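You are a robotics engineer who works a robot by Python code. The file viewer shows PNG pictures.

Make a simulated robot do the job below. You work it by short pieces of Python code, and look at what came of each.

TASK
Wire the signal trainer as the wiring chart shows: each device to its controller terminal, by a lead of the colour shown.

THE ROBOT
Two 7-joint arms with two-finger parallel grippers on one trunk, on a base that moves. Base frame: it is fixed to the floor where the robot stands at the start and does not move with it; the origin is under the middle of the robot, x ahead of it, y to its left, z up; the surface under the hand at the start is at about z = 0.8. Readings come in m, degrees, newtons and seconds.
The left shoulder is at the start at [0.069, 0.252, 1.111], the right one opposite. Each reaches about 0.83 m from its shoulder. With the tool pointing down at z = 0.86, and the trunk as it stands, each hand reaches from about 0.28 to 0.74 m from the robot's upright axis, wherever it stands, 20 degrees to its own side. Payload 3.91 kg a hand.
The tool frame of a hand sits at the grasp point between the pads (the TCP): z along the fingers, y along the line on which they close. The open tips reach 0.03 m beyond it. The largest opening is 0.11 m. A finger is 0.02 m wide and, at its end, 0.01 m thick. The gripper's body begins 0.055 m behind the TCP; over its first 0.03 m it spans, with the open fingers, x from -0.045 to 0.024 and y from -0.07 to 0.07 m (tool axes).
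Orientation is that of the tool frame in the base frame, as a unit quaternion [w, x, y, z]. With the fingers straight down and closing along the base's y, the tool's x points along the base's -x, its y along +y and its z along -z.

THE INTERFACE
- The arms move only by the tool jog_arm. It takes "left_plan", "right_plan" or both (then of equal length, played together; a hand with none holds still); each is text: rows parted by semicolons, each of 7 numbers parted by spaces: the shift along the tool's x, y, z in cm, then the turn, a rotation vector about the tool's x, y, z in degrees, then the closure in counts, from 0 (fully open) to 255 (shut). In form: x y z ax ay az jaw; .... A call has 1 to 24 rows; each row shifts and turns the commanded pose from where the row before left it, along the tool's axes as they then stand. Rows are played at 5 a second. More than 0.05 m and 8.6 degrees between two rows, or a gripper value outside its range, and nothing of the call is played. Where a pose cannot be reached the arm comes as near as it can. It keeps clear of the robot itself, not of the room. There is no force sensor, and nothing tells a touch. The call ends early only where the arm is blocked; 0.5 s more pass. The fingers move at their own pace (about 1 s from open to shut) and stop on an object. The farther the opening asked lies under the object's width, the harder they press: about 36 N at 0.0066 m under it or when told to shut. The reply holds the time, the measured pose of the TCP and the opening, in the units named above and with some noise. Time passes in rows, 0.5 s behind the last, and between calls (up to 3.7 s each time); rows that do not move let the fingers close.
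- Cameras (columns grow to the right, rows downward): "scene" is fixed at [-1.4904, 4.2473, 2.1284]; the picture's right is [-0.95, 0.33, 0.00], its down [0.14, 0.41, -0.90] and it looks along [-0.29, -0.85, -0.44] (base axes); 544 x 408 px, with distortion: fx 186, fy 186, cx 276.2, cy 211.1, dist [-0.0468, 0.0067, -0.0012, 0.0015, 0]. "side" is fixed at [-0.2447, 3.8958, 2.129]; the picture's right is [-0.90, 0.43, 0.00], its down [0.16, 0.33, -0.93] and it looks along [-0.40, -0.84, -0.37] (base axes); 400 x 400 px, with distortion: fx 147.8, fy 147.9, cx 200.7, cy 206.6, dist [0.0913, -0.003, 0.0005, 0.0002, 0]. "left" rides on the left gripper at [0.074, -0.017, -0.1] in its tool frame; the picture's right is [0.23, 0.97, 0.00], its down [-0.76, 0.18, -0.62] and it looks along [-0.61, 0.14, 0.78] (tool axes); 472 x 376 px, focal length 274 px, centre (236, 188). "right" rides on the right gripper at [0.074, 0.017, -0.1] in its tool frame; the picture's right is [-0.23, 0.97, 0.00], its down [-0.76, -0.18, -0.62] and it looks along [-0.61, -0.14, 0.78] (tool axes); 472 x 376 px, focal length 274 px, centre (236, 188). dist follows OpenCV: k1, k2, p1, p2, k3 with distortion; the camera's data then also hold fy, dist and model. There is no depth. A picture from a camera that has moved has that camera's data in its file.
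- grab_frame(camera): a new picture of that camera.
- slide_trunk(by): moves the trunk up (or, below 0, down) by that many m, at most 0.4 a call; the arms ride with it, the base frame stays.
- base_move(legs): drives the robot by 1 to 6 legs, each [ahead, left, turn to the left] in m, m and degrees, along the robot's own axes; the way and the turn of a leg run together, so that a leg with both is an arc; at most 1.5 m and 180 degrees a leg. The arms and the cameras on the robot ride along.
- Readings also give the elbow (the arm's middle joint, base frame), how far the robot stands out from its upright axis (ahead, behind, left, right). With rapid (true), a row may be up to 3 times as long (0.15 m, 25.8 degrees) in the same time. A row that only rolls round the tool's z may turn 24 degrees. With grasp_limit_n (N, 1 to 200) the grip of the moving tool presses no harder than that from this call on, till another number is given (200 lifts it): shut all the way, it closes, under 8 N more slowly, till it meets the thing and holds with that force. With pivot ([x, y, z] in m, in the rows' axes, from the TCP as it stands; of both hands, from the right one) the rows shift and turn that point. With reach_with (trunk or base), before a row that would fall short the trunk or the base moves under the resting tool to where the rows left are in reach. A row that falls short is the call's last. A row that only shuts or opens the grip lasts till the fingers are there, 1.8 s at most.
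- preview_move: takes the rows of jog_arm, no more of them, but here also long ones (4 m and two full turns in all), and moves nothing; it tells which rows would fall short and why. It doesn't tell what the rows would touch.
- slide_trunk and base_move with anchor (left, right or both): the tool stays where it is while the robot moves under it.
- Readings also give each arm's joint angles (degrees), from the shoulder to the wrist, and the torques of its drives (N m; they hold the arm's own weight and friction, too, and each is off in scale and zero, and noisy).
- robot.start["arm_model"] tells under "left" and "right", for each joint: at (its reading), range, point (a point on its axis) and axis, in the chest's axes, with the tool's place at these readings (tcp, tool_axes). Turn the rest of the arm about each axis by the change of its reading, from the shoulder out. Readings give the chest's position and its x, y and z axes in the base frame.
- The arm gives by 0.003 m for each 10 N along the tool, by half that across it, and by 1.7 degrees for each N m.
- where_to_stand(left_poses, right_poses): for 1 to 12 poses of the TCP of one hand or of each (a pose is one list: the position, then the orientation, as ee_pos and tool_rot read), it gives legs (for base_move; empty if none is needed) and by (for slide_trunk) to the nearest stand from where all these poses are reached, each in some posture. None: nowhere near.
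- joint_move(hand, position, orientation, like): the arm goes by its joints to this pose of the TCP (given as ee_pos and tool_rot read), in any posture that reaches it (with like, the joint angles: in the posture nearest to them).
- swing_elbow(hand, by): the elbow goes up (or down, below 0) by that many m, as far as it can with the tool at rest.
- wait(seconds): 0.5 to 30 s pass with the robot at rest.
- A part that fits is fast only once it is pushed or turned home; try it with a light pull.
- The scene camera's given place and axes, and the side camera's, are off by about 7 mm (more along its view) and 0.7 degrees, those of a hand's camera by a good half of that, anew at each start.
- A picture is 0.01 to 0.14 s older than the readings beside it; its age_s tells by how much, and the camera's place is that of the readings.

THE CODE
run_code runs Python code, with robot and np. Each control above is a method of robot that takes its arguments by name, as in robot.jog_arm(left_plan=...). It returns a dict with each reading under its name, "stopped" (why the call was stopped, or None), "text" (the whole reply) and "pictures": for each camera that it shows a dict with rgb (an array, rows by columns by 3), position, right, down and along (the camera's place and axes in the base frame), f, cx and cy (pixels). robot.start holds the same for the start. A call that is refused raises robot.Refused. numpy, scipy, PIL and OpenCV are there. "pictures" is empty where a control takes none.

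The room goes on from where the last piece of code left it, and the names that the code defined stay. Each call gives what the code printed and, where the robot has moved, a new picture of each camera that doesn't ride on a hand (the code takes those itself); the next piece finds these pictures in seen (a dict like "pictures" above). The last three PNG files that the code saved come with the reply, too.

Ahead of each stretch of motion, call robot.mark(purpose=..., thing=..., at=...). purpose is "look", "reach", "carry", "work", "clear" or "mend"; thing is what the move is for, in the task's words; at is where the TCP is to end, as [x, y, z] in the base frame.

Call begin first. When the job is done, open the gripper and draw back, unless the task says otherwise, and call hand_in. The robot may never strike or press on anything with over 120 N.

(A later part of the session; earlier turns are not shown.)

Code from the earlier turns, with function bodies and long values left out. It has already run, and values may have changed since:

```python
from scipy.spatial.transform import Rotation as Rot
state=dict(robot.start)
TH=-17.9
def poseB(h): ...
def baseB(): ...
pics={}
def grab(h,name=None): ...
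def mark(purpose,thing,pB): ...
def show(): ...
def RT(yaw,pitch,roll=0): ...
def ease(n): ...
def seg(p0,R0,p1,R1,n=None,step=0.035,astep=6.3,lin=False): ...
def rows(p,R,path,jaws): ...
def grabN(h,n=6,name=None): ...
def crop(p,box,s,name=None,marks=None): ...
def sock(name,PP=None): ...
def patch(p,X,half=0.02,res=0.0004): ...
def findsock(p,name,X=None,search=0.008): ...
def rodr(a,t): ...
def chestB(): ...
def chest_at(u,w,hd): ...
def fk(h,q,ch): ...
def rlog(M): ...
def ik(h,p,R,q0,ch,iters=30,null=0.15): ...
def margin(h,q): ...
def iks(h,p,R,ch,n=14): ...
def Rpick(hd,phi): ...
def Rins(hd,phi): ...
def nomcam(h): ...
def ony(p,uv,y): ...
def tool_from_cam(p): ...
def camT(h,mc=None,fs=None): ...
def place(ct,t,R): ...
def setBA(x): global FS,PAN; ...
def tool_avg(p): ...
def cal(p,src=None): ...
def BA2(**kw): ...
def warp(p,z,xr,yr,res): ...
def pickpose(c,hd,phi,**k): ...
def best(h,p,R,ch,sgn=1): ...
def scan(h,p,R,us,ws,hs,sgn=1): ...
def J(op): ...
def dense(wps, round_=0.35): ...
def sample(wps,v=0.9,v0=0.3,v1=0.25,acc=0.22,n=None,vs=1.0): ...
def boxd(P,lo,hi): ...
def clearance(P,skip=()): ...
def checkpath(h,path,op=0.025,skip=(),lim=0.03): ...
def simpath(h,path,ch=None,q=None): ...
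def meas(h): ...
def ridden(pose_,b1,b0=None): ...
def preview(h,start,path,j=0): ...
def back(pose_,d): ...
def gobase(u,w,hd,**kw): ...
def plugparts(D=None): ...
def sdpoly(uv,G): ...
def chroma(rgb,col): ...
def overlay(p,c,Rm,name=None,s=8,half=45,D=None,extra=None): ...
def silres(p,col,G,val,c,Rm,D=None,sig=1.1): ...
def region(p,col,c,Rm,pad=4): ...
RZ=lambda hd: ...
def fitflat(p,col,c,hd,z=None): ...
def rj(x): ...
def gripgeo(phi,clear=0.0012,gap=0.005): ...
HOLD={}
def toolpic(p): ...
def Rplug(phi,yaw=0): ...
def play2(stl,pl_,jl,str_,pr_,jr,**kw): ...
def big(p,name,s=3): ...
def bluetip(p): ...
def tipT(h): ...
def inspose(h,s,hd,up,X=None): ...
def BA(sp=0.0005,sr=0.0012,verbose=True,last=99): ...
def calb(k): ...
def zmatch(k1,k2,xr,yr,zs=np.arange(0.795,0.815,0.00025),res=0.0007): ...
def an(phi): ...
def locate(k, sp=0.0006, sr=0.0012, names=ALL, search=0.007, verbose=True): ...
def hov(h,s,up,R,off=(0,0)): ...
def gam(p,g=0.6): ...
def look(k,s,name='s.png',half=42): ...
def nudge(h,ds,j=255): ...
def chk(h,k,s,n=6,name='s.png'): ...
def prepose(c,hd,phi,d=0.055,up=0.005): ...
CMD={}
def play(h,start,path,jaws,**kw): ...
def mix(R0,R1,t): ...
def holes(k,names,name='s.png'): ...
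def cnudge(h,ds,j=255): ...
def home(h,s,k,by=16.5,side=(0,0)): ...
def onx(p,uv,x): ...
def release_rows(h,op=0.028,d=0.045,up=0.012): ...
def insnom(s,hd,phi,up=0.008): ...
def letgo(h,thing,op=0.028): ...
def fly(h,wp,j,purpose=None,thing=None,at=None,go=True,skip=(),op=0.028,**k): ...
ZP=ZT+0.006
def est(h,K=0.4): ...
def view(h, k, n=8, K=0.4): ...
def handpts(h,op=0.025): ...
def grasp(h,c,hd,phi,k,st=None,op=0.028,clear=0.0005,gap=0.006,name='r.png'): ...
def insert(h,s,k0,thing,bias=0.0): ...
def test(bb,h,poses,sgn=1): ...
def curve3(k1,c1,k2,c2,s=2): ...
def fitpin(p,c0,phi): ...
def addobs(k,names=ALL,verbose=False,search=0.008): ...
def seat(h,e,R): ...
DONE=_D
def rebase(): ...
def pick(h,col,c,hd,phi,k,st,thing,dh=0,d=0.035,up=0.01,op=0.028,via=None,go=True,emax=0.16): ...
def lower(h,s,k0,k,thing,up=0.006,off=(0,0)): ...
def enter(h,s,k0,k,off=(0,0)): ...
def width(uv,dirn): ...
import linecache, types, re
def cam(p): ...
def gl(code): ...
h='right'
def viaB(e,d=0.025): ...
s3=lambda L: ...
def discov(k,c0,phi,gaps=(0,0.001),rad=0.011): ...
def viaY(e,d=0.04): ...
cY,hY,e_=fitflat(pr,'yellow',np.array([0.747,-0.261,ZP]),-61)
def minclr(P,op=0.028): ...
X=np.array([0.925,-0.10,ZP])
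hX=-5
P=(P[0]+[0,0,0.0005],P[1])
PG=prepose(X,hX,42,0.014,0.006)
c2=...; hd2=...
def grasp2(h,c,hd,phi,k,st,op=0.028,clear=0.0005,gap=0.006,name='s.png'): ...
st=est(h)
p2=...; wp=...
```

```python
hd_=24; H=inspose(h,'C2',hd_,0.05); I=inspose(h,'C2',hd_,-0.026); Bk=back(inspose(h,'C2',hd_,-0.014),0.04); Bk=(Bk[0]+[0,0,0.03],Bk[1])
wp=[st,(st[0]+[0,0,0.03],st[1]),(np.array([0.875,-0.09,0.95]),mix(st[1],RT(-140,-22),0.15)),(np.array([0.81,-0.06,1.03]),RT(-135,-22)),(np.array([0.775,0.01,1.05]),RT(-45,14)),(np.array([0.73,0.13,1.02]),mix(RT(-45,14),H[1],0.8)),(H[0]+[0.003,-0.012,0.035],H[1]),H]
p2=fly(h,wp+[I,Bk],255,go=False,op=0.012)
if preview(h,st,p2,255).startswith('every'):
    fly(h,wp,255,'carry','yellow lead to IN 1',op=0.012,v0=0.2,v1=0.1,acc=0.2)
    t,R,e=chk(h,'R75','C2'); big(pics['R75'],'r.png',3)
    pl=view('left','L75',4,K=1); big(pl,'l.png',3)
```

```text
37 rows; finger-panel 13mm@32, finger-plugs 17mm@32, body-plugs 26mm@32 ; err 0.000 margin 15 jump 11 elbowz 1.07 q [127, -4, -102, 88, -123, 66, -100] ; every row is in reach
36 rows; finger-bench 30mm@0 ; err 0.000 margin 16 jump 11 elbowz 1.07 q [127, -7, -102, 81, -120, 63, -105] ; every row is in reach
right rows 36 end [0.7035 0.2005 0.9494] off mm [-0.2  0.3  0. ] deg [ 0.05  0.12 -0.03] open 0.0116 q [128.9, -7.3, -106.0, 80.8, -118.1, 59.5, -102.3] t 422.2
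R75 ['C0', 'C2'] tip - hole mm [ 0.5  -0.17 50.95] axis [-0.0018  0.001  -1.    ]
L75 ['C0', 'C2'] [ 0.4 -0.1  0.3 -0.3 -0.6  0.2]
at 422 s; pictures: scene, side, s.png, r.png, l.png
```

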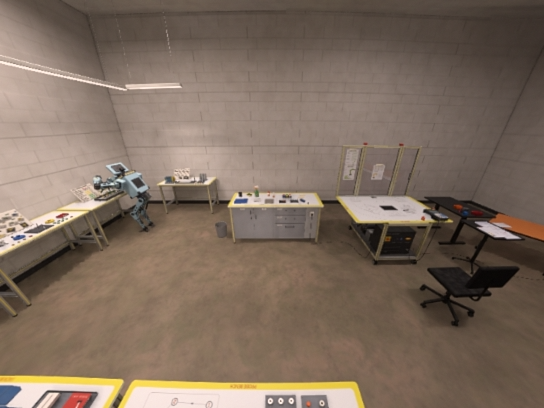

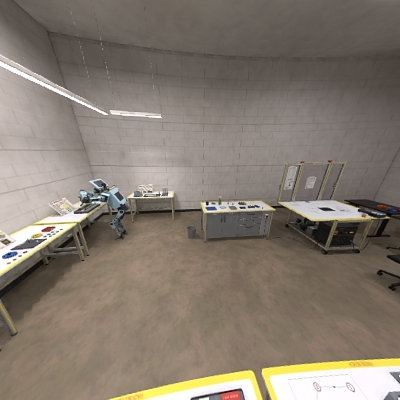

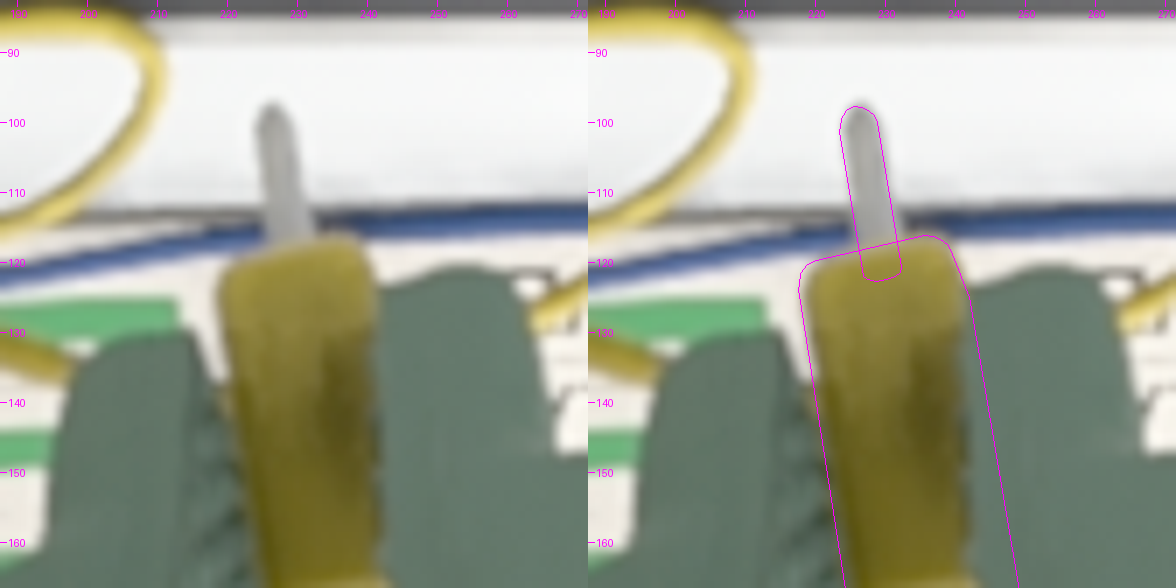

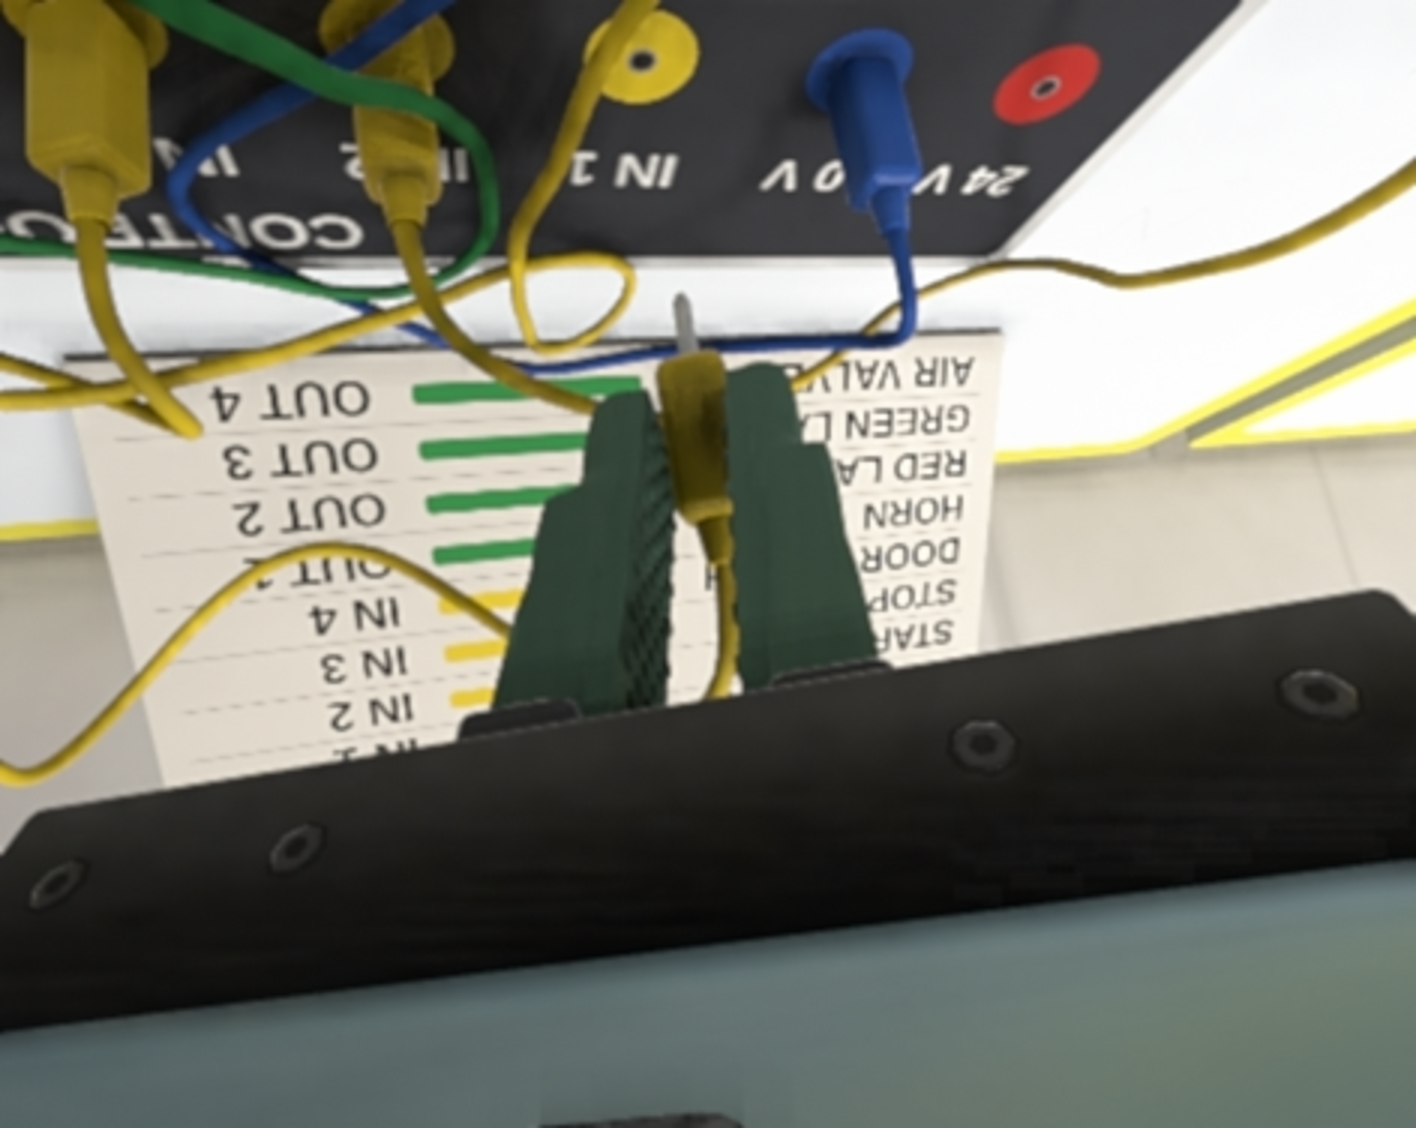

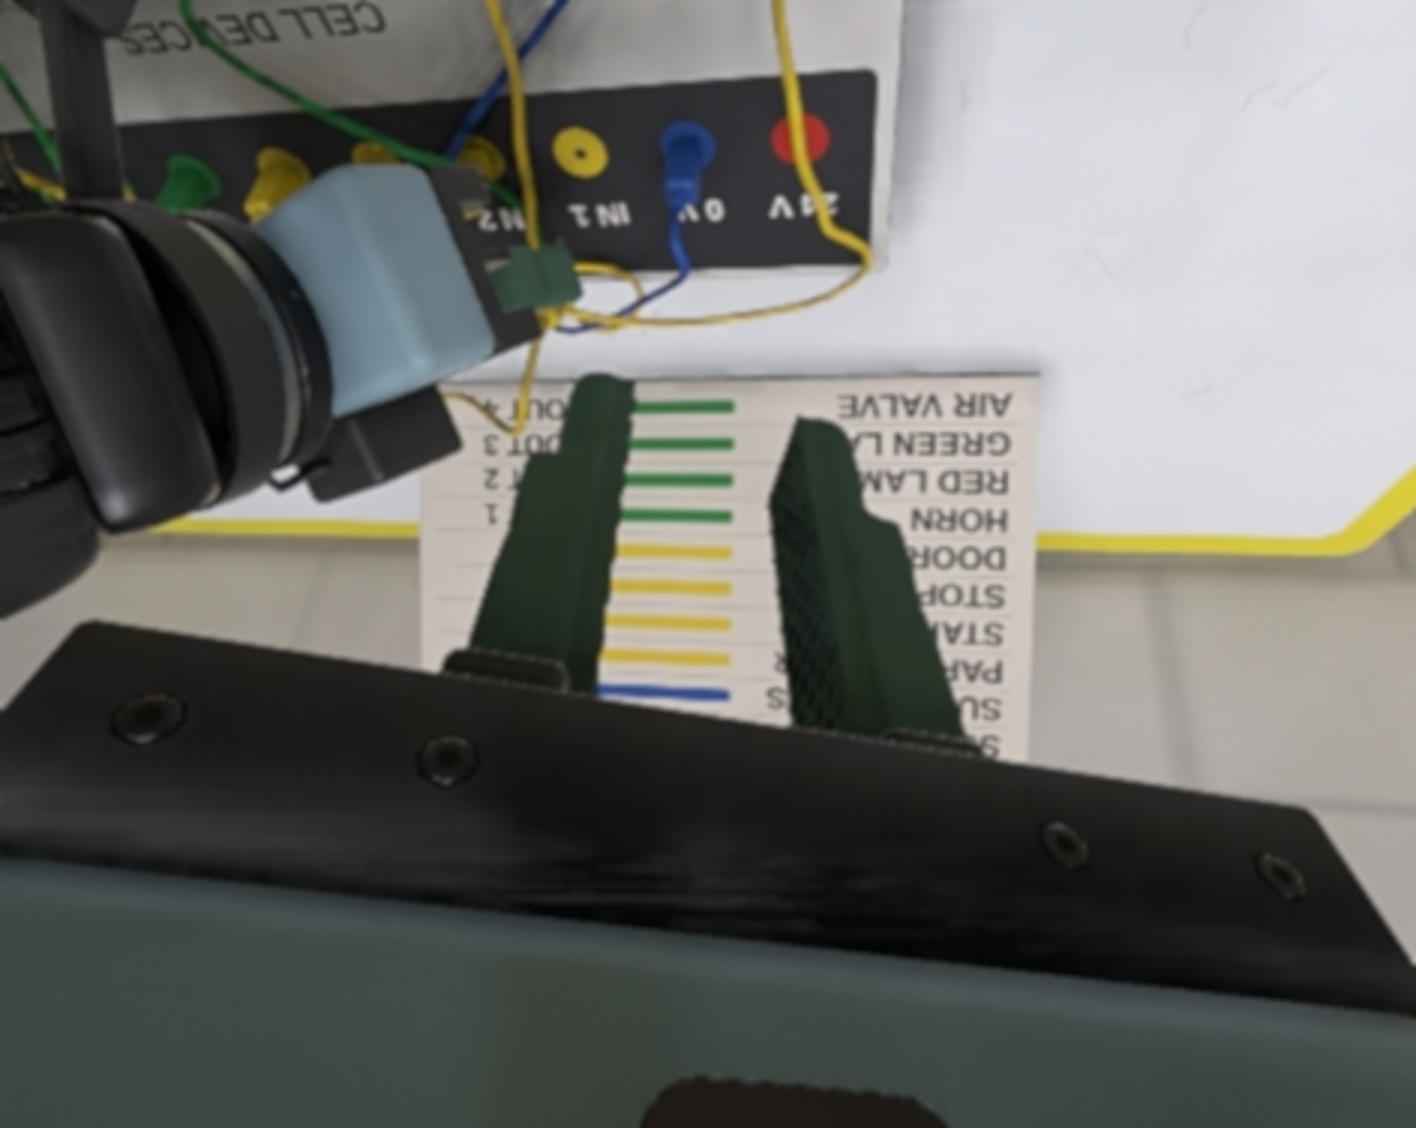

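```python
HOLD[h]['c0']=HOLD[h]['c0']+np.array([0,0.0003,0])
e=lower('right','C2','R75','R76','yellow lead to IN 1',up=0.009,off=(-0.001,0.002)); look('R76','C2'); big(pics['R76'],'r.png',3)
```

```text
right rows 5 end [0.7027 0.2021 0.9071] off mm [-0.1  0.3 -1.3] deg [-0.01  0.03  0.02] open 0.0116 q [124.9, -8.6, -109.0, 79.5, -122.6, 57.5, -99.5] t 423.6
R76 ['C0', 'C2'] tip - hole mm [-0.67  2.17  8.38] axis [-0.0022  0.0007 -1.    ]
at 424 s; pictures: scene, side, s.png, r.png
```

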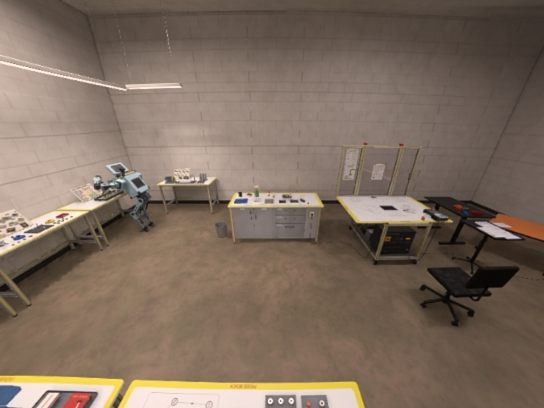

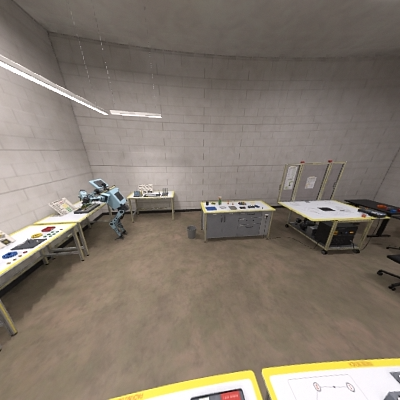

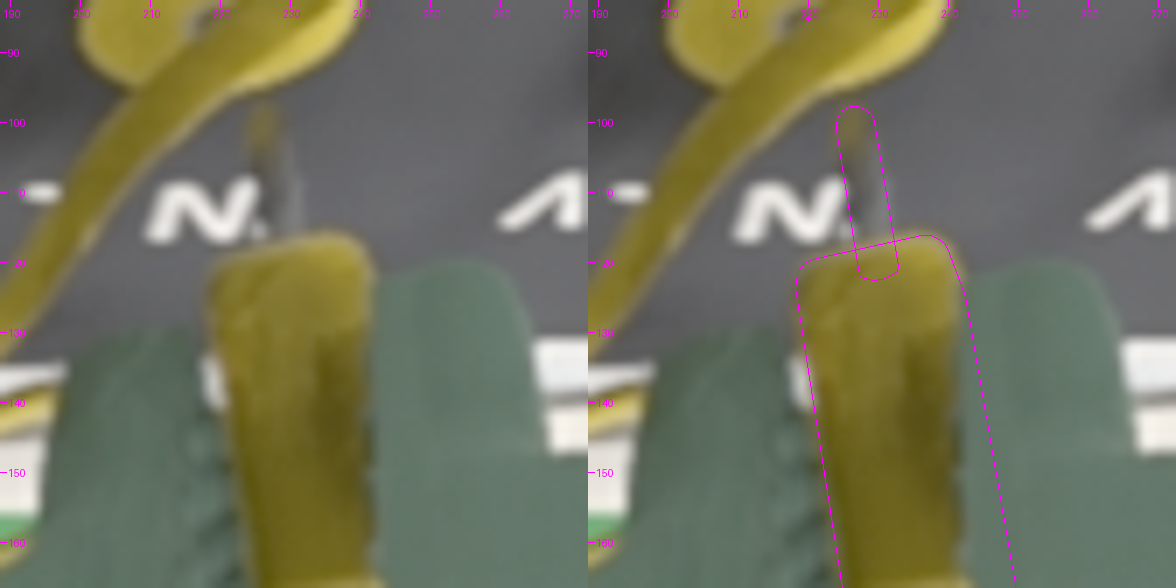

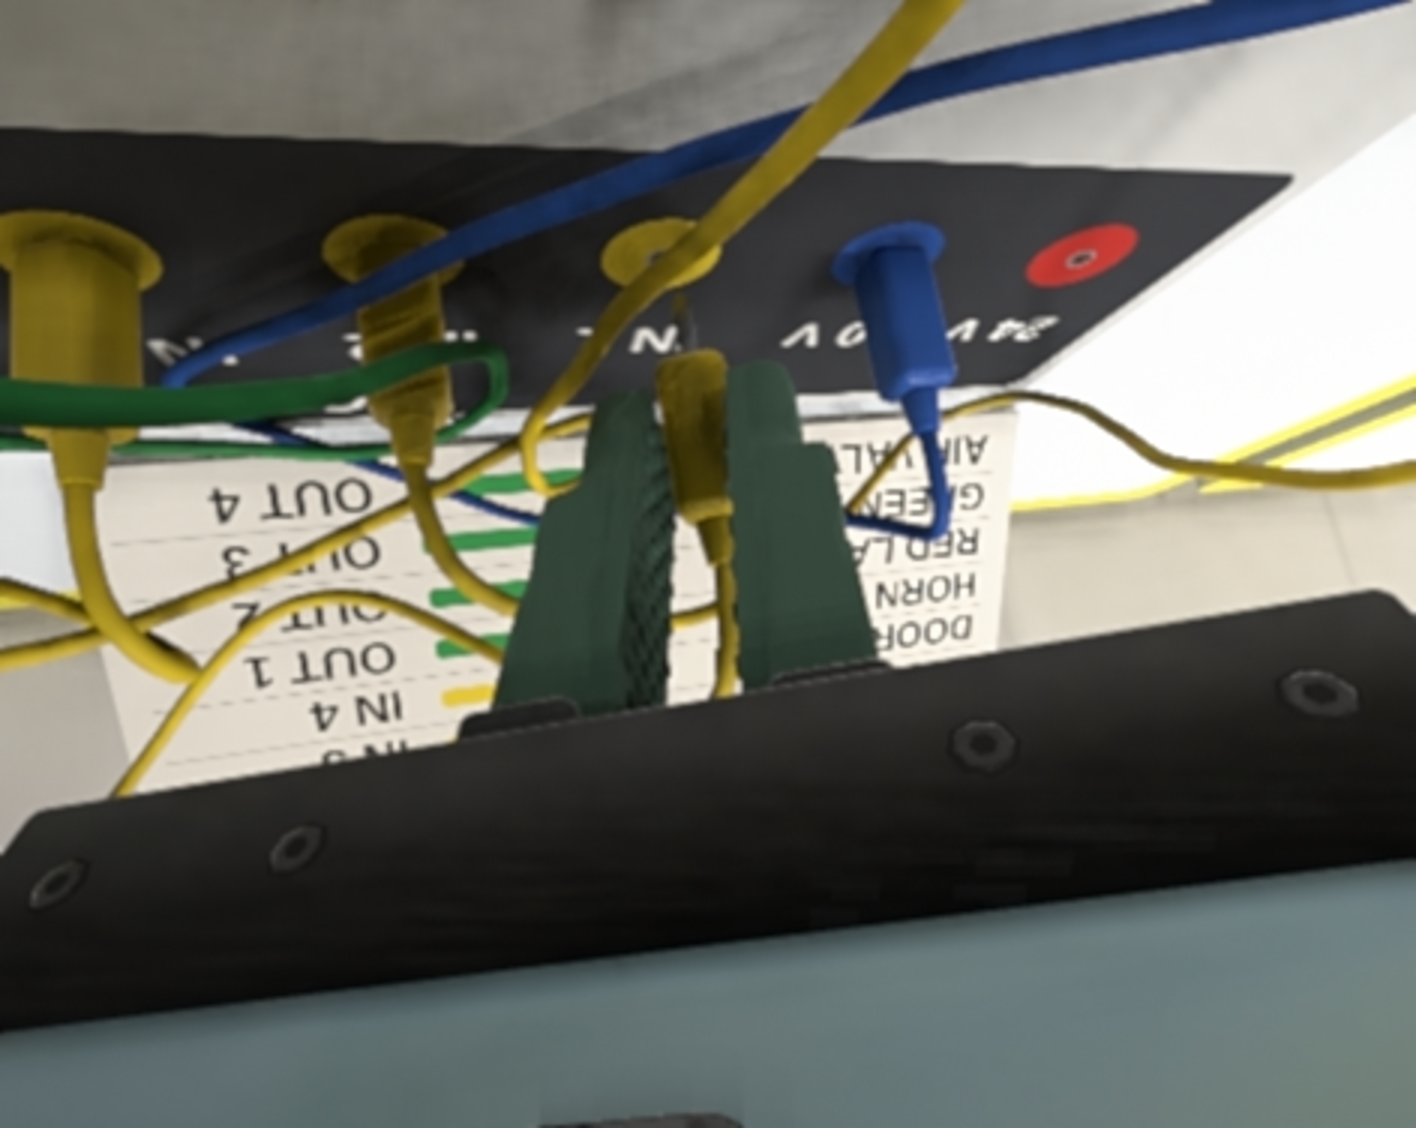

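```python
cv_=curve3('R76',s3([(930,10),(850,100),(770,180),(700,245),(640,295),(590,360),(545,415)]),'L71',[(330,0),(342,30),(347,80),(350,120),(357,170),(372,195),(385,212)])
print(cv_, sock('C2'))
dmin=min(np.linalg.norm(x[:2]-sock('C2')[:2]) for x in cv_); print('nearest',dmin)
if dmin>0.012:
    e=insert('right','C2','R76','yellow lead into IN 1'); big(pics['R76b'],'r.png',3)
```

```text
[[0.639 0.211 0.881 5.933 0.004]
 [0.649 0.208 0.881 0.176 0.   ]
 [0.665 0.206 0.878 0.423 0.001]
 [0.68  0.202 0.876 0.498 0.002]
 [0.696 0.197 0.874 0.46  0.001]
 [0.716 0.192 0.874 0.117 0.001]
 [0.741 0.186 0.873 0.419 0.002]] [0.7229 0.2087 0.85  ]
nearest 0.018096754807164547
right rows 5 end [0.703  0.1997 0.8957] off mm [-0.9 -0.2  1.3] deg [-0.01 -0.27 -0.07] open 0.0116 q [123.8, -8.5, -109.9, 79.4, -124.2, 56.9, -98.5] t 424.9
R76a ['C0', 'C2'] tip - hole mm [-0.41  0.03 -3.34] axis [ 0.0026  0.0005 -1.    ]
right rows 4 end [0.7022 0.1992 0.8847] off mm [-1.6 -0.7 10.3] deg [ 0.43 -1.07 -0.09] open 0.0116 q [122.5, -8.8, -110.8, 79.2, -126.7, 56.3, -96.9] t 426.0
R76b ['C0'] tip - hole mm [ -0.61  -0.09 -13.48] axis [ 0.0165  0.0084 -0.9998]
seat depth 13.75 (home is about 13.4)
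at 426 s; pictures: scene, side, s.png, r.png
```

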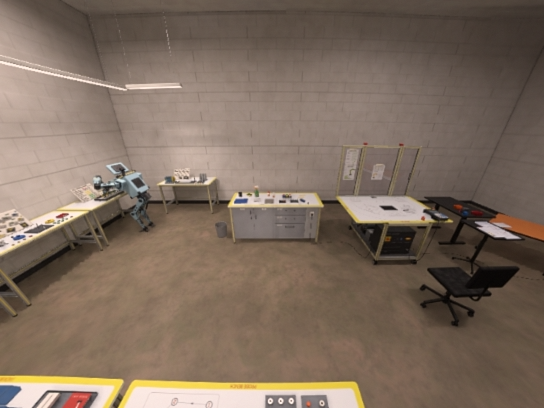

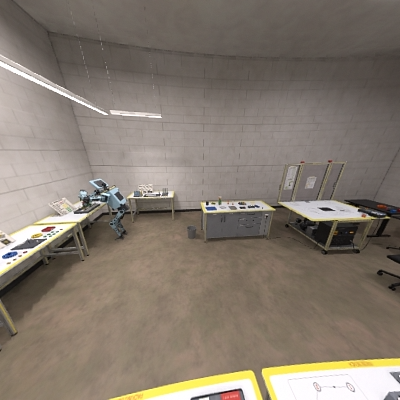

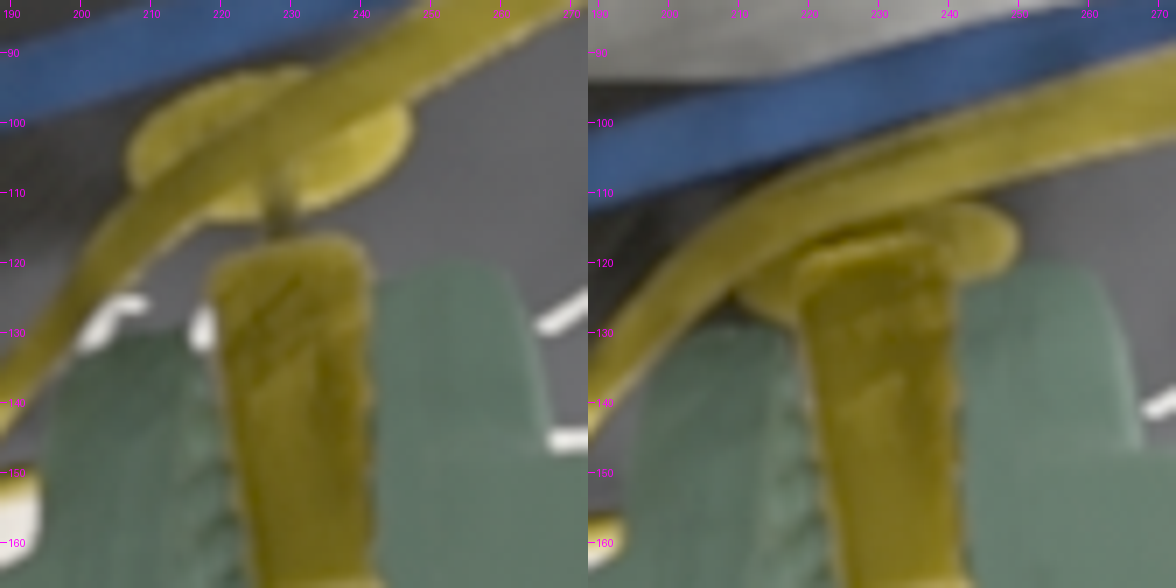

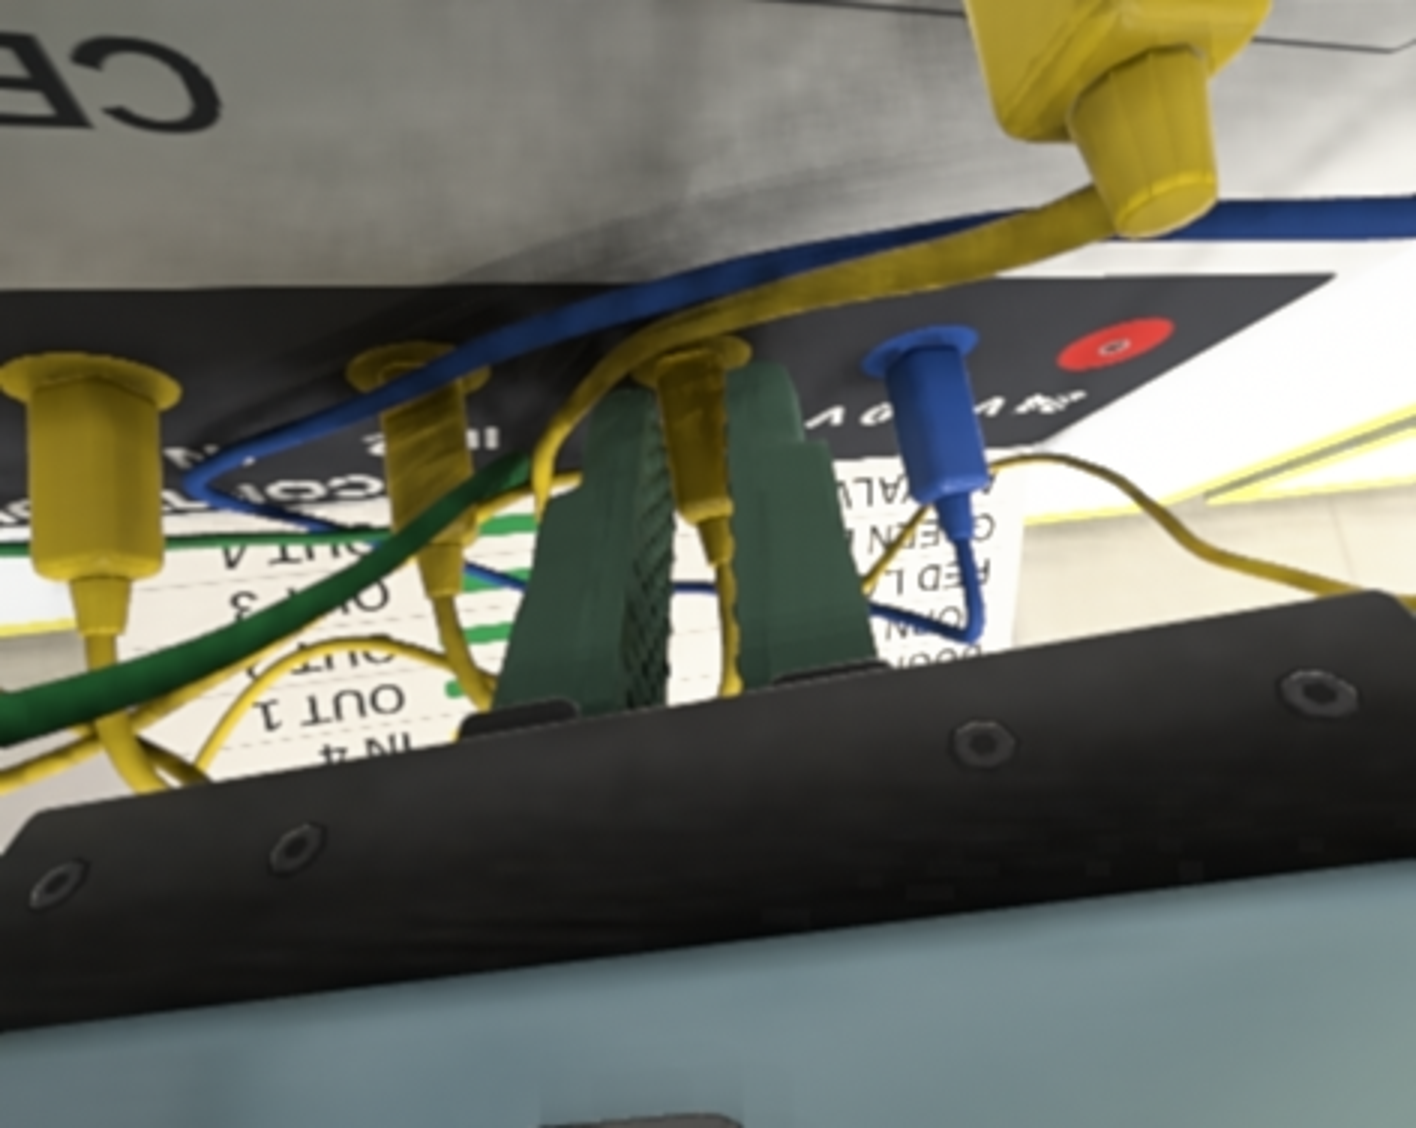

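```python
DONE['C2']='yellow'
y0=[(778,0),(785,60),(797,130),(812,190),(828,228),(850,240),(868,258),(850,288),(780,312),(700,322)]
print(curve3('L67',s3(y0),'R75',s3([(1416,165),(1350,208),(1270,248),(1190,272),(1130,282),(1080,270),(1030,263),(960,280),(900,305),(830,360),(795,385)])))
print(curve3('L67',s3(y0),'R76',s3([(1416,470),(1350,480),(1250,475),(1170,460),(1110,420),(1060,400),(1010,396),(950,415),(900,450),(850,510)])))
print(sock('C0'))
RA=fitflat(calb('R72'),'red',np.array([1.010,-0.355,ZP]),39); RB=fitflat(calb('R72'),'red',np.array([1.0355,-0.3835,ZP]),39); print(RA,RB)
print('pick A'); scan('right',*pickpose(RA[0],39,36),(0.2,0.25,0.28),(-0.3,-0.25,-0.2,-0.15,-0.1,-0.05),(0,-15))
print('C0 25'); scan('right',*insnom('C0',25,36,-0.014),(0.1,0.15,0.2,0.25),(0.1,0.15,0.2,0.25,0.3,0.35),(0,))
for hd_ in (10,18,25,32,40,50): print(hd_,checkpath(h,[insnom('C0',hd_,36,-0.014)],0.028,lim=0.035))
Xs=np.array([0.872,-0.01,ZP])
for ph in (52,56,60): print(ph,checkpath(h,[pickpose(Xs,-68,ph)],0.028,lim=0.035),'|',checkpath(h,[insnom('D3',10,ph,-0.014)],0.028,lim=0.035))
print('second'); scan('right',*pickpose(Xs,-68,56),(0.1,0.15,0.2,0.25),(0.1,0.15,0.2,0.25,0.3,0.35),(0,))
print('D3'); scan('right',*insnom('D3',15,56,-0.014),(0.05,0.1,0.15,0.2),(0.05,0.1,0.15,0.2,0.25,0.3),(0,))
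```

```text
[[ 0.646  0.302  0.891 92.731  0.007]
 [ 0.656  0.304  0.905 39.505  0.005]
 [ 0.673  0.307  0.915  0.459  0.   ]
 [ 0.701  0.311  0.909  0.388  0.001]
 [ 0.729  0.316  0.896  0.302  0.003]
 [ 0.748  0.324  0.882  0.012  0.004]
 [ 0.777  0.332  0.861  0.34   0.003]
 [ 0.804  0.324  0.852  0.221  0.002]
 [ 0.802  0.291  0.868  0.544  0.002]
 [ 0.781  0.257  0.893  0.405  0.001]]
[[  0.648   0.301   0.888 107.947   0.007]
 [  0.659   0.303   0.9    58.131   0.005]
 [  0.674   0.307   0.913   9.028   0.002]
 [  0.701   0.311   0.909   0.596   0.001]
 [  0.744   0.315   0.879   0.281   0.02 ]
 [  0.754   0.324   0.875   0.297   0.006]
 [  0.777   0.332   0.861   0.055   0.002]
 [  0.804   0.324   0.852   0.204   0.002]
 [  0.801   0.291   0.869   0.464   0.001]
 [  0.78    0.257   0.894  11.721   0.005]]
[0.7233 0.3027 0.85  ]
(array([ 1.0055, -0.3565,  0.8068]), np.float64(41.057345602883714), np.float64(0.09453332715772929)) (array([ 1.0303, -0.3845,  0.8068]), np.float64(40.90537587761685), np.float64(0.09010000093433254))
pick A
      w: -0.30 -0.25 -0.20 -0.15 -0.10 -0.05
   0 0.20    19    23    23    21    14    -4
   0 0.25    43    48    48    47    43    38
   0 0.28    43    47    55    57    54    50
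 -15 0.20     -     -     -     -     -     -
 -15 0.25     -     0     5    -2     -     -
 -15 0.28    19    25    31    30    25    17
C0 25
      w:  0.10  0.15  0.20  0.25  0.30  0.35
   0 0.10     6    16    25    34    41    41
   0 0.15    10    18    27    36    36    34
   0 0.20    11    19    28    34    29    24
   0 0.25    10    18    27    26    20    14
10 finger-panel 5mm@0, finger-plugs 14mm@0, body-plugs 30mm@0
18 finger-panel 5mm@0, finger-plugs 11mm@0, body-plugs 28mm@0, cam-plugs 32mm@0
25 finger-panel 5mm@0, finger-plugs 9mm@0, body-plugs 26mm@0, cam-plugs 28mm@0
32 finger-panel 5mm@0, finger-plugs 9mm@0, body-plugs 23mm@0, cam-plugs 26mm@0
40 finger-panel 5mm@0, finger-plugs 4mm@0, body-plugs 23mm@0, cam-plugs 19mm@0
50 finger-panel 5mm@0, finger-plugs 3mm@0, body-plugs 23mm@0, cam-plugs 18mm@0
52 finger-bench 1mm@0, finger-panel 34mm@0, body-panel 5mm@0 | finger-panel 5mm@0, finger-plugs 14mm@0
56 finger-bench 1mm@0, body-panel 10mm@0 | finger-panel 5mm@0, finger-plugs 14mm@0
60 finger-bench 1mm@0, body-panel 14mm@0 | finger-panel 5mm@0, finger-plugs 13mm@0, body-panel 35mm@0
second
      w:  0.10  0.15  0.20  0.25  0.30  0.35
   0 0.10     -     -     -     -     -     -
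   0 0.15     -     -    10    21    26    27
   0 0.20    16    25    26    27    29    31
   0 0.25    20    21    22    23    25    27
D3
      w:  0.05  0.10  0.15  0.20  0.25  0.30
   0 0.05    15    11     6     2     0     -
   0 0.10    15    11     6     1     -     -
   0 0.15    14    13     7     1     -     -
   0 0.20    10    16    10     3     -     -
at 426 s; pictures: none, as the robot has not moved
```

```python
print(state['left_joint angles'], meas('left')[1].as_matrix().round(2))
for sg in (1,-1):
    print('LEFT second',sg); scan('left',*pickpose(Xs,-68,56),(0.15,0.2,0.25),(0.0,0.1,0.15,0.2,0.25,0.3),(0,),sg)
    for hd_ in (-30,-10,15):
        print('LEFT D3',hd_,sg); scan('left',*insnom('D3',hd_,56,-0.014),(0.1,0.15,0.2),(0.0,0.1,0.15,0.2,0.25,0.3),(0,),sg)
for hd_ in (-25,-10,0,30):
    print('RIGHT D3',hd_); scan('right',*insnom('D3',hd_,56,-0.014),(0.1,0.15,0.2),(0.05,0.1,0.15,0.2,0.25),(0,))
```

```text
Traceback (most recent call last):
  File "code14", line 60, in meas
    p=grab(h); return tool_avg(p)
  File "code5", line 19, in grab
    p=picB(robot.grab_frame(camera=h)['pictures'][h]); p['tool']=poseB(h); p['hand']=h
  File "code5", line 6, in picB
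    for k in('position','right','down','along'): q[k]=toB(np.array(p[k]))
                                                      ~~~^^^^^^^^^^^^^^^^
  File "code5", line 3, in <lambda>
    toB=lambda p: RB.inv().apply(p); toW=lambda p: RB.apply(p)
                  ^^^^^^
AttributeError: 'tuple' object has no attribute 'inv'
at 426 s; pictures: none, as the robot has not moved
```

```python
redA,redB=RA,RB
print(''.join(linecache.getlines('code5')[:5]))
allsrc={i:''.join(linecache.getlines('code%d'%i)) for i in range(1,140)}
print([(i,l) for i,s_ in allsrc.items() for l in s_.split('\n') if re.search(r'(^|[; ,])(RB|RA|TH|th0)=',l)])
used={}
for k_,f_ in list(globals().items()):
    if isinstance(f_,types.FunctionType) and f_.__code__.co_filename.startswith('code'):
        for x in gl(f_.__code__): used.setdefault(x,[]).append(k_)
import ast
new=set()
for i in range(95,140):
    if allsrc[i]:
        for nd in ast.parse(allsrc[i]).body:
            if not isinstance(nd,ast.FunctionDef): new|={x.id for x in ast.walk(nd) if isinstance(x,ast.Name) and isinstance(x.ctx,ast.Store)}
print({k_:used[k_] for k_ in new if k_ in used})
```

```text
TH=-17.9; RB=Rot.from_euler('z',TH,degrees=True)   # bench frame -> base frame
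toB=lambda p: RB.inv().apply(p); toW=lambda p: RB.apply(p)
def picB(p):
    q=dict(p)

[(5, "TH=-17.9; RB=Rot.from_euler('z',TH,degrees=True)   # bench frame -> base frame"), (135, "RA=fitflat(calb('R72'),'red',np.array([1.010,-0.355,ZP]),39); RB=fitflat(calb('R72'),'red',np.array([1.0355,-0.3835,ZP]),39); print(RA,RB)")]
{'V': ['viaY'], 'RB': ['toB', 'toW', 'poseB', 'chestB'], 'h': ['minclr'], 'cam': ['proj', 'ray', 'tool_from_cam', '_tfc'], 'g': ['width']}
at 426 s; pictures: none, as the robot has not moved
```

```python
RB=Rot.from_euler('z',TH,degrees=True)
print(baseB(), meas('right')[0], CMD['right'][0])
print(state['left_joint angles'], meas('left')[1].as_matrix().round(2))
print('pick A'); scan('right',*pickpose(redA[0],39,36),(0.2,0.25,0.28),(-0.2,-0.1,-0.05,0,0.05,0.1),(0,))
print('C0 25'); scan('right',*insnom('C0',25,36,-0.014),(0.15,0.2,0.25),(0.1,0.15,0.2,0.25,0.3,0.35),(0,))
for sg in (1,-1):
    print('LEFT second',sg); scan('left',*pickpose(Xs,-68,56),(0.15,0.2,0.25),(0.0,0.1,0.15,0.2,0.25,0.3),(0,),sg)
    for hd_ in (-30,-10,15):
        print('LEFT D3',hd_,sg); scan('left',*insnom('D3',hd_,56,-0.014),(0.1,0.15,0.2),(0.0,0.1,0.15,0.2,0.25,0.3),(0,),sg)
for hd_ in (-25,-10,0,30):
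    print('RIGHT D3',hd_); scan('right',*insnom('D3',hd_,56,-0.014),(0.1,0.15,0.2),(0.05,0.1,0.15,0.2,0.25),(0,))
```

```text
[ 0.1425  0.0349 -0.1   ] [0.7022 0.1992 0.8847] [0.7039 0.1999 0.8744]
[136.2, 64.7, -80.7, 122.8, -85.8, 87.2, -140.5] [[-0.85  0.35  0.4 ]
 [ 0.31  0.94 -0.15]
 [-0.43 -0.   -0.9 ]]
pick A
      w: -0.20 -0.10 -0.05  0.00  0.05  0.10
   0 0.20    23    14    -4     -     -     -
   0 0.25    48    43    38    29    15     -
   0 0.28    55    54    50    43    33    17
C0 25
      w:  0.10  0.15  0.20  0.25  0.30  0.35
   0 0.15    10    18    27    36    36    34
   0 0.20    11    19    28    34    29    24
   0 0.25    10    18    27    26    20    14
LEFT second 1
      w:  0.00  0.10  0.15  0.20  0.25  0.30
   0 0.15    12     -     -     -     -     -
   0 0.20    36    18    -1     -     -     -
   0 0.25    43    27    18     6     -     -
LEFT D3 -30 1
      w:  0.00  0.10  0.15  0.20  0.25  0.30
   0 0.10     6     0     -     0     3     7
   0 0.15     3     -     -     0     3     7
   0 0.20     -     -     -     0     4     8
LEFT D3 -10 1
      w:  0.00  0.10  0.15  0.20  0.25  0.30
   0 0.10     -     2     8    13    17    12
   0 0.15     -     2    10    15    15     9
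   0 0.20     -     1     8    15    10     5
LEFT D3 15 1
      w:  0.00  0.10  0.15  0.20  0.25  0.30
   0 0.10    13    21    20    13     7     0
   0 0.15     7    18    16    10     4     0
   0 0.20     -    13    10     5     0     -
LEFT second -1
      w:  0.00  0.10  0.15  0.20  0.25  0.30
   0 0.15    12     -     -     -     -     -
   0 0.20    22    18    -1     -     -     -
   0 0.25    10     6     6     6     -     -
LEFT D3 -30 -1
      w:  0.00  0.10  0.15  0.20  0.25  0.30
   0 0.10    12    15    19    24    31    28
   0 0.15     3     7    11    16    23    26
   0 0.20     -     -     3     9    16    23
LEFT D3 -10 -1
      w:  0.00  0.10  0.15  0.20  0.25  0.30
   0 0.10     9    16    22    26    25    17
   0 0.15     1     8    14    19    19    15
   0 0.20     -     1     8    12    13    11
LEFT D3 15 -1
      w:  0.00  0.10  0.15  0.20  0.25  0.30
   0 0.10    14    13    13    13    10     3
   0 0.15     7     8     9    10     7     1
   0 0.20     -     5     6     6     3     -
RIGHT D3 -25
      w:  0.05  0.10  0.15  0.20  0.25
   0 0.10     0     6    12    18    19
   0 0.15     0     3     9    15    16
   0 0.20     -     0     5    10    14
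RIGHT D3 -10
      w:  0.05  0.10  0.15  0.20  0.25
   0 0.10     6    12    19    22    18
   0 0.15     3     9    15    19    13
   0 0.20     0     5    10    13     6
RIGHT D3 0
      w:  0.05  0.10  0.15  0.20  0.25
   0 0.10    10    17    19    14     8
   0 0.15     7    13    20    15     9
   0 0.20     3     8    14     8     2
RIGHT D3 30
      w:  0.05  0.10  0.15  0.20  0.25
   0 0.10     5     1     -     -     1
   0 0.15     5     0     -     -     -
   0 0.20     6     1     -     -     -
at 426 s; pictures: none, as the robot has not moved
```

```python
def trail(pts_,x0,chord=0.355):
    x=np.array(x0[:2],float); hdg=None
    for a_,b_ in zip(pts_,pts_[1:]):
        for t_ in np.linspace(0,1,60):
            q_=np.array(a_)*(1-t_)+np.array(b_)*t_; r_=np.sqrt(max(chord**2-(q_[2]-0.807)**2,0))+0.022; d_=x-q_[:2]; L_=np.linalg.norm(d_)
            if L_>r_: x=q_[:2]+d_/L_*r_; hdg=np.degrees(np.arctan2(d_[1],d_[0]))
    return x.round(3),round(hdg)
end_=[(0.728,0.285,0.985),(0.723,0.295,0.945),(0.723,0.303,0.90)]
for mid in ([(0.92,-0.17,1.01),(0.83,0.05,1.01),(0.79,0.2,1.0)],[(0.90,-0.17,1.01),(0.81,0.05,1.01),(0.76,0.2,1.0)],[(0.92,-0.17,1.01),(0.83,0.05,1.01),(0.81,0.22,1.0)],[(0.88,-0.17,1.01),(0.79,0.05,1.01),(0.75,0.2,1.0)],[(0.85,-0.17,1.01),(0.76,0.05,1.01),(0.735,0.2,1.0)]):
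    print(mid,trail([(0.99,-0.37,0.83),(0.96,-0.32,0.97)]+mid+end_,redB[0]))
for c_ in [(0.865,0.0),(0.875,0.0),(0.885,0.0),(0.895,0.01),(0.895,-0.02)]:
    for hd_ in(-60,-72): print(c_,hd_,checkpath(h,[pickpose([*c_,ZP],hd_,57),prepose([*c_,ZP],hd_,57,0.035,0.01)],0.028,lim=0.04))
```

```text
[(0.92, -0.17, 1.01), (0.83, 0.05, 1.01), (0.79, 0.2, 1.0)] (array([ 0.867, -0.013]), -65)
[(0.9, -0.17, 1.01), (0.81, 0.05, 1.01), (0.76, 0.2, 1.0)] (array([ 0.855, -0.019]), -67)
[(0.92, -0.17, 1.01), (0.83, 0.05, 1.01), (0.81, 0.22, 1.0)] (array([ 0.874, -0.01 ]), -64)
[(0.88, -0.17, 1.01), (0.79, 0.05, 1.01), (0.75, 0.2, 1.0)] (array([ 0.846, -0.022]), -69)
[(0.85, -0.17, 1.01), (0.76, 0.05, 1.01), (0.735, 0.2, 1.0)] (array([ 0.833, -0.027]), -71)
(0.865, 0.0) -60 finger-bench 1mm@0, finger-panel 30mm@0, body-panel 4mm@0
(0.865, 0.0) -72 finger-bench 1mm@0, finger-panel 34mm@0, body-panel 10mm@0
(0.875, 0.0) -60 finger-bench 1mm@0, finger-panel 37mm@0, finger-chart 35mm@0, body-panel 10mm@0
(0.875, 0.0) -72 finger-bench 1mm@0, finger-chart 34mm@0, body-panel 14mm@0
(0.885, 0.0) -60 finger-bench 1mm@0, finger-chart 27mm@0, body-panel 14mm@0
(0.885, 0.0) -72 finger-bench 1mm@0, finger-chart 25mm@0, body-panel 22mm@0
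(0.895, 0.01) -60 finger-bench 1mm@0, finger-chart 15mm@0, body-panel 23mm@0
(0.895, 0.01) -72 finger-bench 1mm@0, finger-chart 15mm@0, body-panel 31mm@0, body-chart 37mm@0
(0.895, -0.02) -60 finger-bench 1mm@0, finger-chart 23mm@0, body-panel 23mm@0
(0.895, -0.02) -72 finger-bench 1mm@0, finger-chart 21mm@0, body-panel 31mm@0, body-chart 37mm@0
at 426 s; pictures: none, as the robot has not moved
```

```python
st,pre,pj,e,b=release_rows(h)
M=(np.array([0.79,-0.08,1.05]),RT(-65,2))
def wayR(e):
    b=back(e,0.04); b=(b[0]+[0,0,0.02],b[1])
    return [e,b,(b[0]+[0.005,-0.01,0.06],mix(b[1],M[1],0.05)),(np.array([0.73,0.07,1.04]),mix(b[1],M[1],0.45)),M]
p1=fly(h,wayR(e),J(0.028),go=False)
if preview(h,e,p1,J(0.028)).startswith('every'):
    e,b=letgo(h,'yellow lead in IN 1')
    fly(h,wayR(e),J(0.028),'clear','yellow lead in IN 1')
    pl=view('left','L77',6,K=1); big(pl,'l.png',3)
    b0=baseB(); b1=(0.26,-0.02,0); mark('reach','red lead',ridden(M,b1,b0)[0]); gobase(*b1)
    pr=view('right','R77',6,K=1); pl=view('left','L78',6,K=1); big(pr,'r.png',2); CMD[h]=pics['R77']['ba']; print(CMD[h][0])
    print(fitflat(pl,'red',redA[0],redA[1]))
```

```text
17 rows; finger-plugs 15mm@0 ; err 0.000 margin 15 jump 5 elbowz 1.13 q [133, 10, -96, 49, -79, 97, -76] ; every row is in reach
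right rows 2 end [0.7031 0.1994 0.8844] off mm [-0.7 -0.5  0.2] deg [-0.03 -0.05 -0.01] open 0.0279 q [122.6, -8.8, -110.7, 78.9, -125.2, 56.4, -97.9] t 426.7
17 rows; finger-plugs 15mm@0 ; err 0.000 margin 15 jump 5 elbowz 1.13 q [133, 10, -96, 49, -79, 97, -76] ; every row is in reach
right rows 17 end [ 0.7889 -0.0792  1.0496] off mm [-1.1  0.8 -0.4] deg [-0.21 -0.06  0.21] open 0.0279 q [132.2, 10.2, -93.5, 50.1, -81.2, 98.4, -75.4] t 430.4
L77 ['C0'] [-0.1 -0.2 -0.  -0.2  0.1 -0.1]
base [ 0.262 -0.02  -0.3  ] stands [0.707, 0.297, 0.609, 0.352] t 432.0
[ 0.9079 -0.134   1.0493]
code16:39: RuntimeWarning: Mean of empty slice.
  return np.array([x[0]/1000,x[1]/1000,z]),x[2],np.sqrt((s.fun**2).mean())
numpy/_core/_methods.py:144: RuntimeWarning: invalid value encountered in scalar divide
  ret = ret.dtype.type(ret / rcount)
(array([ 1.0112, -0.3947,  0.8068]), np.float64(-23.21451726158274), np.float64(nan))
at 432 s; pictures: scene, side, l.png, r.png
```

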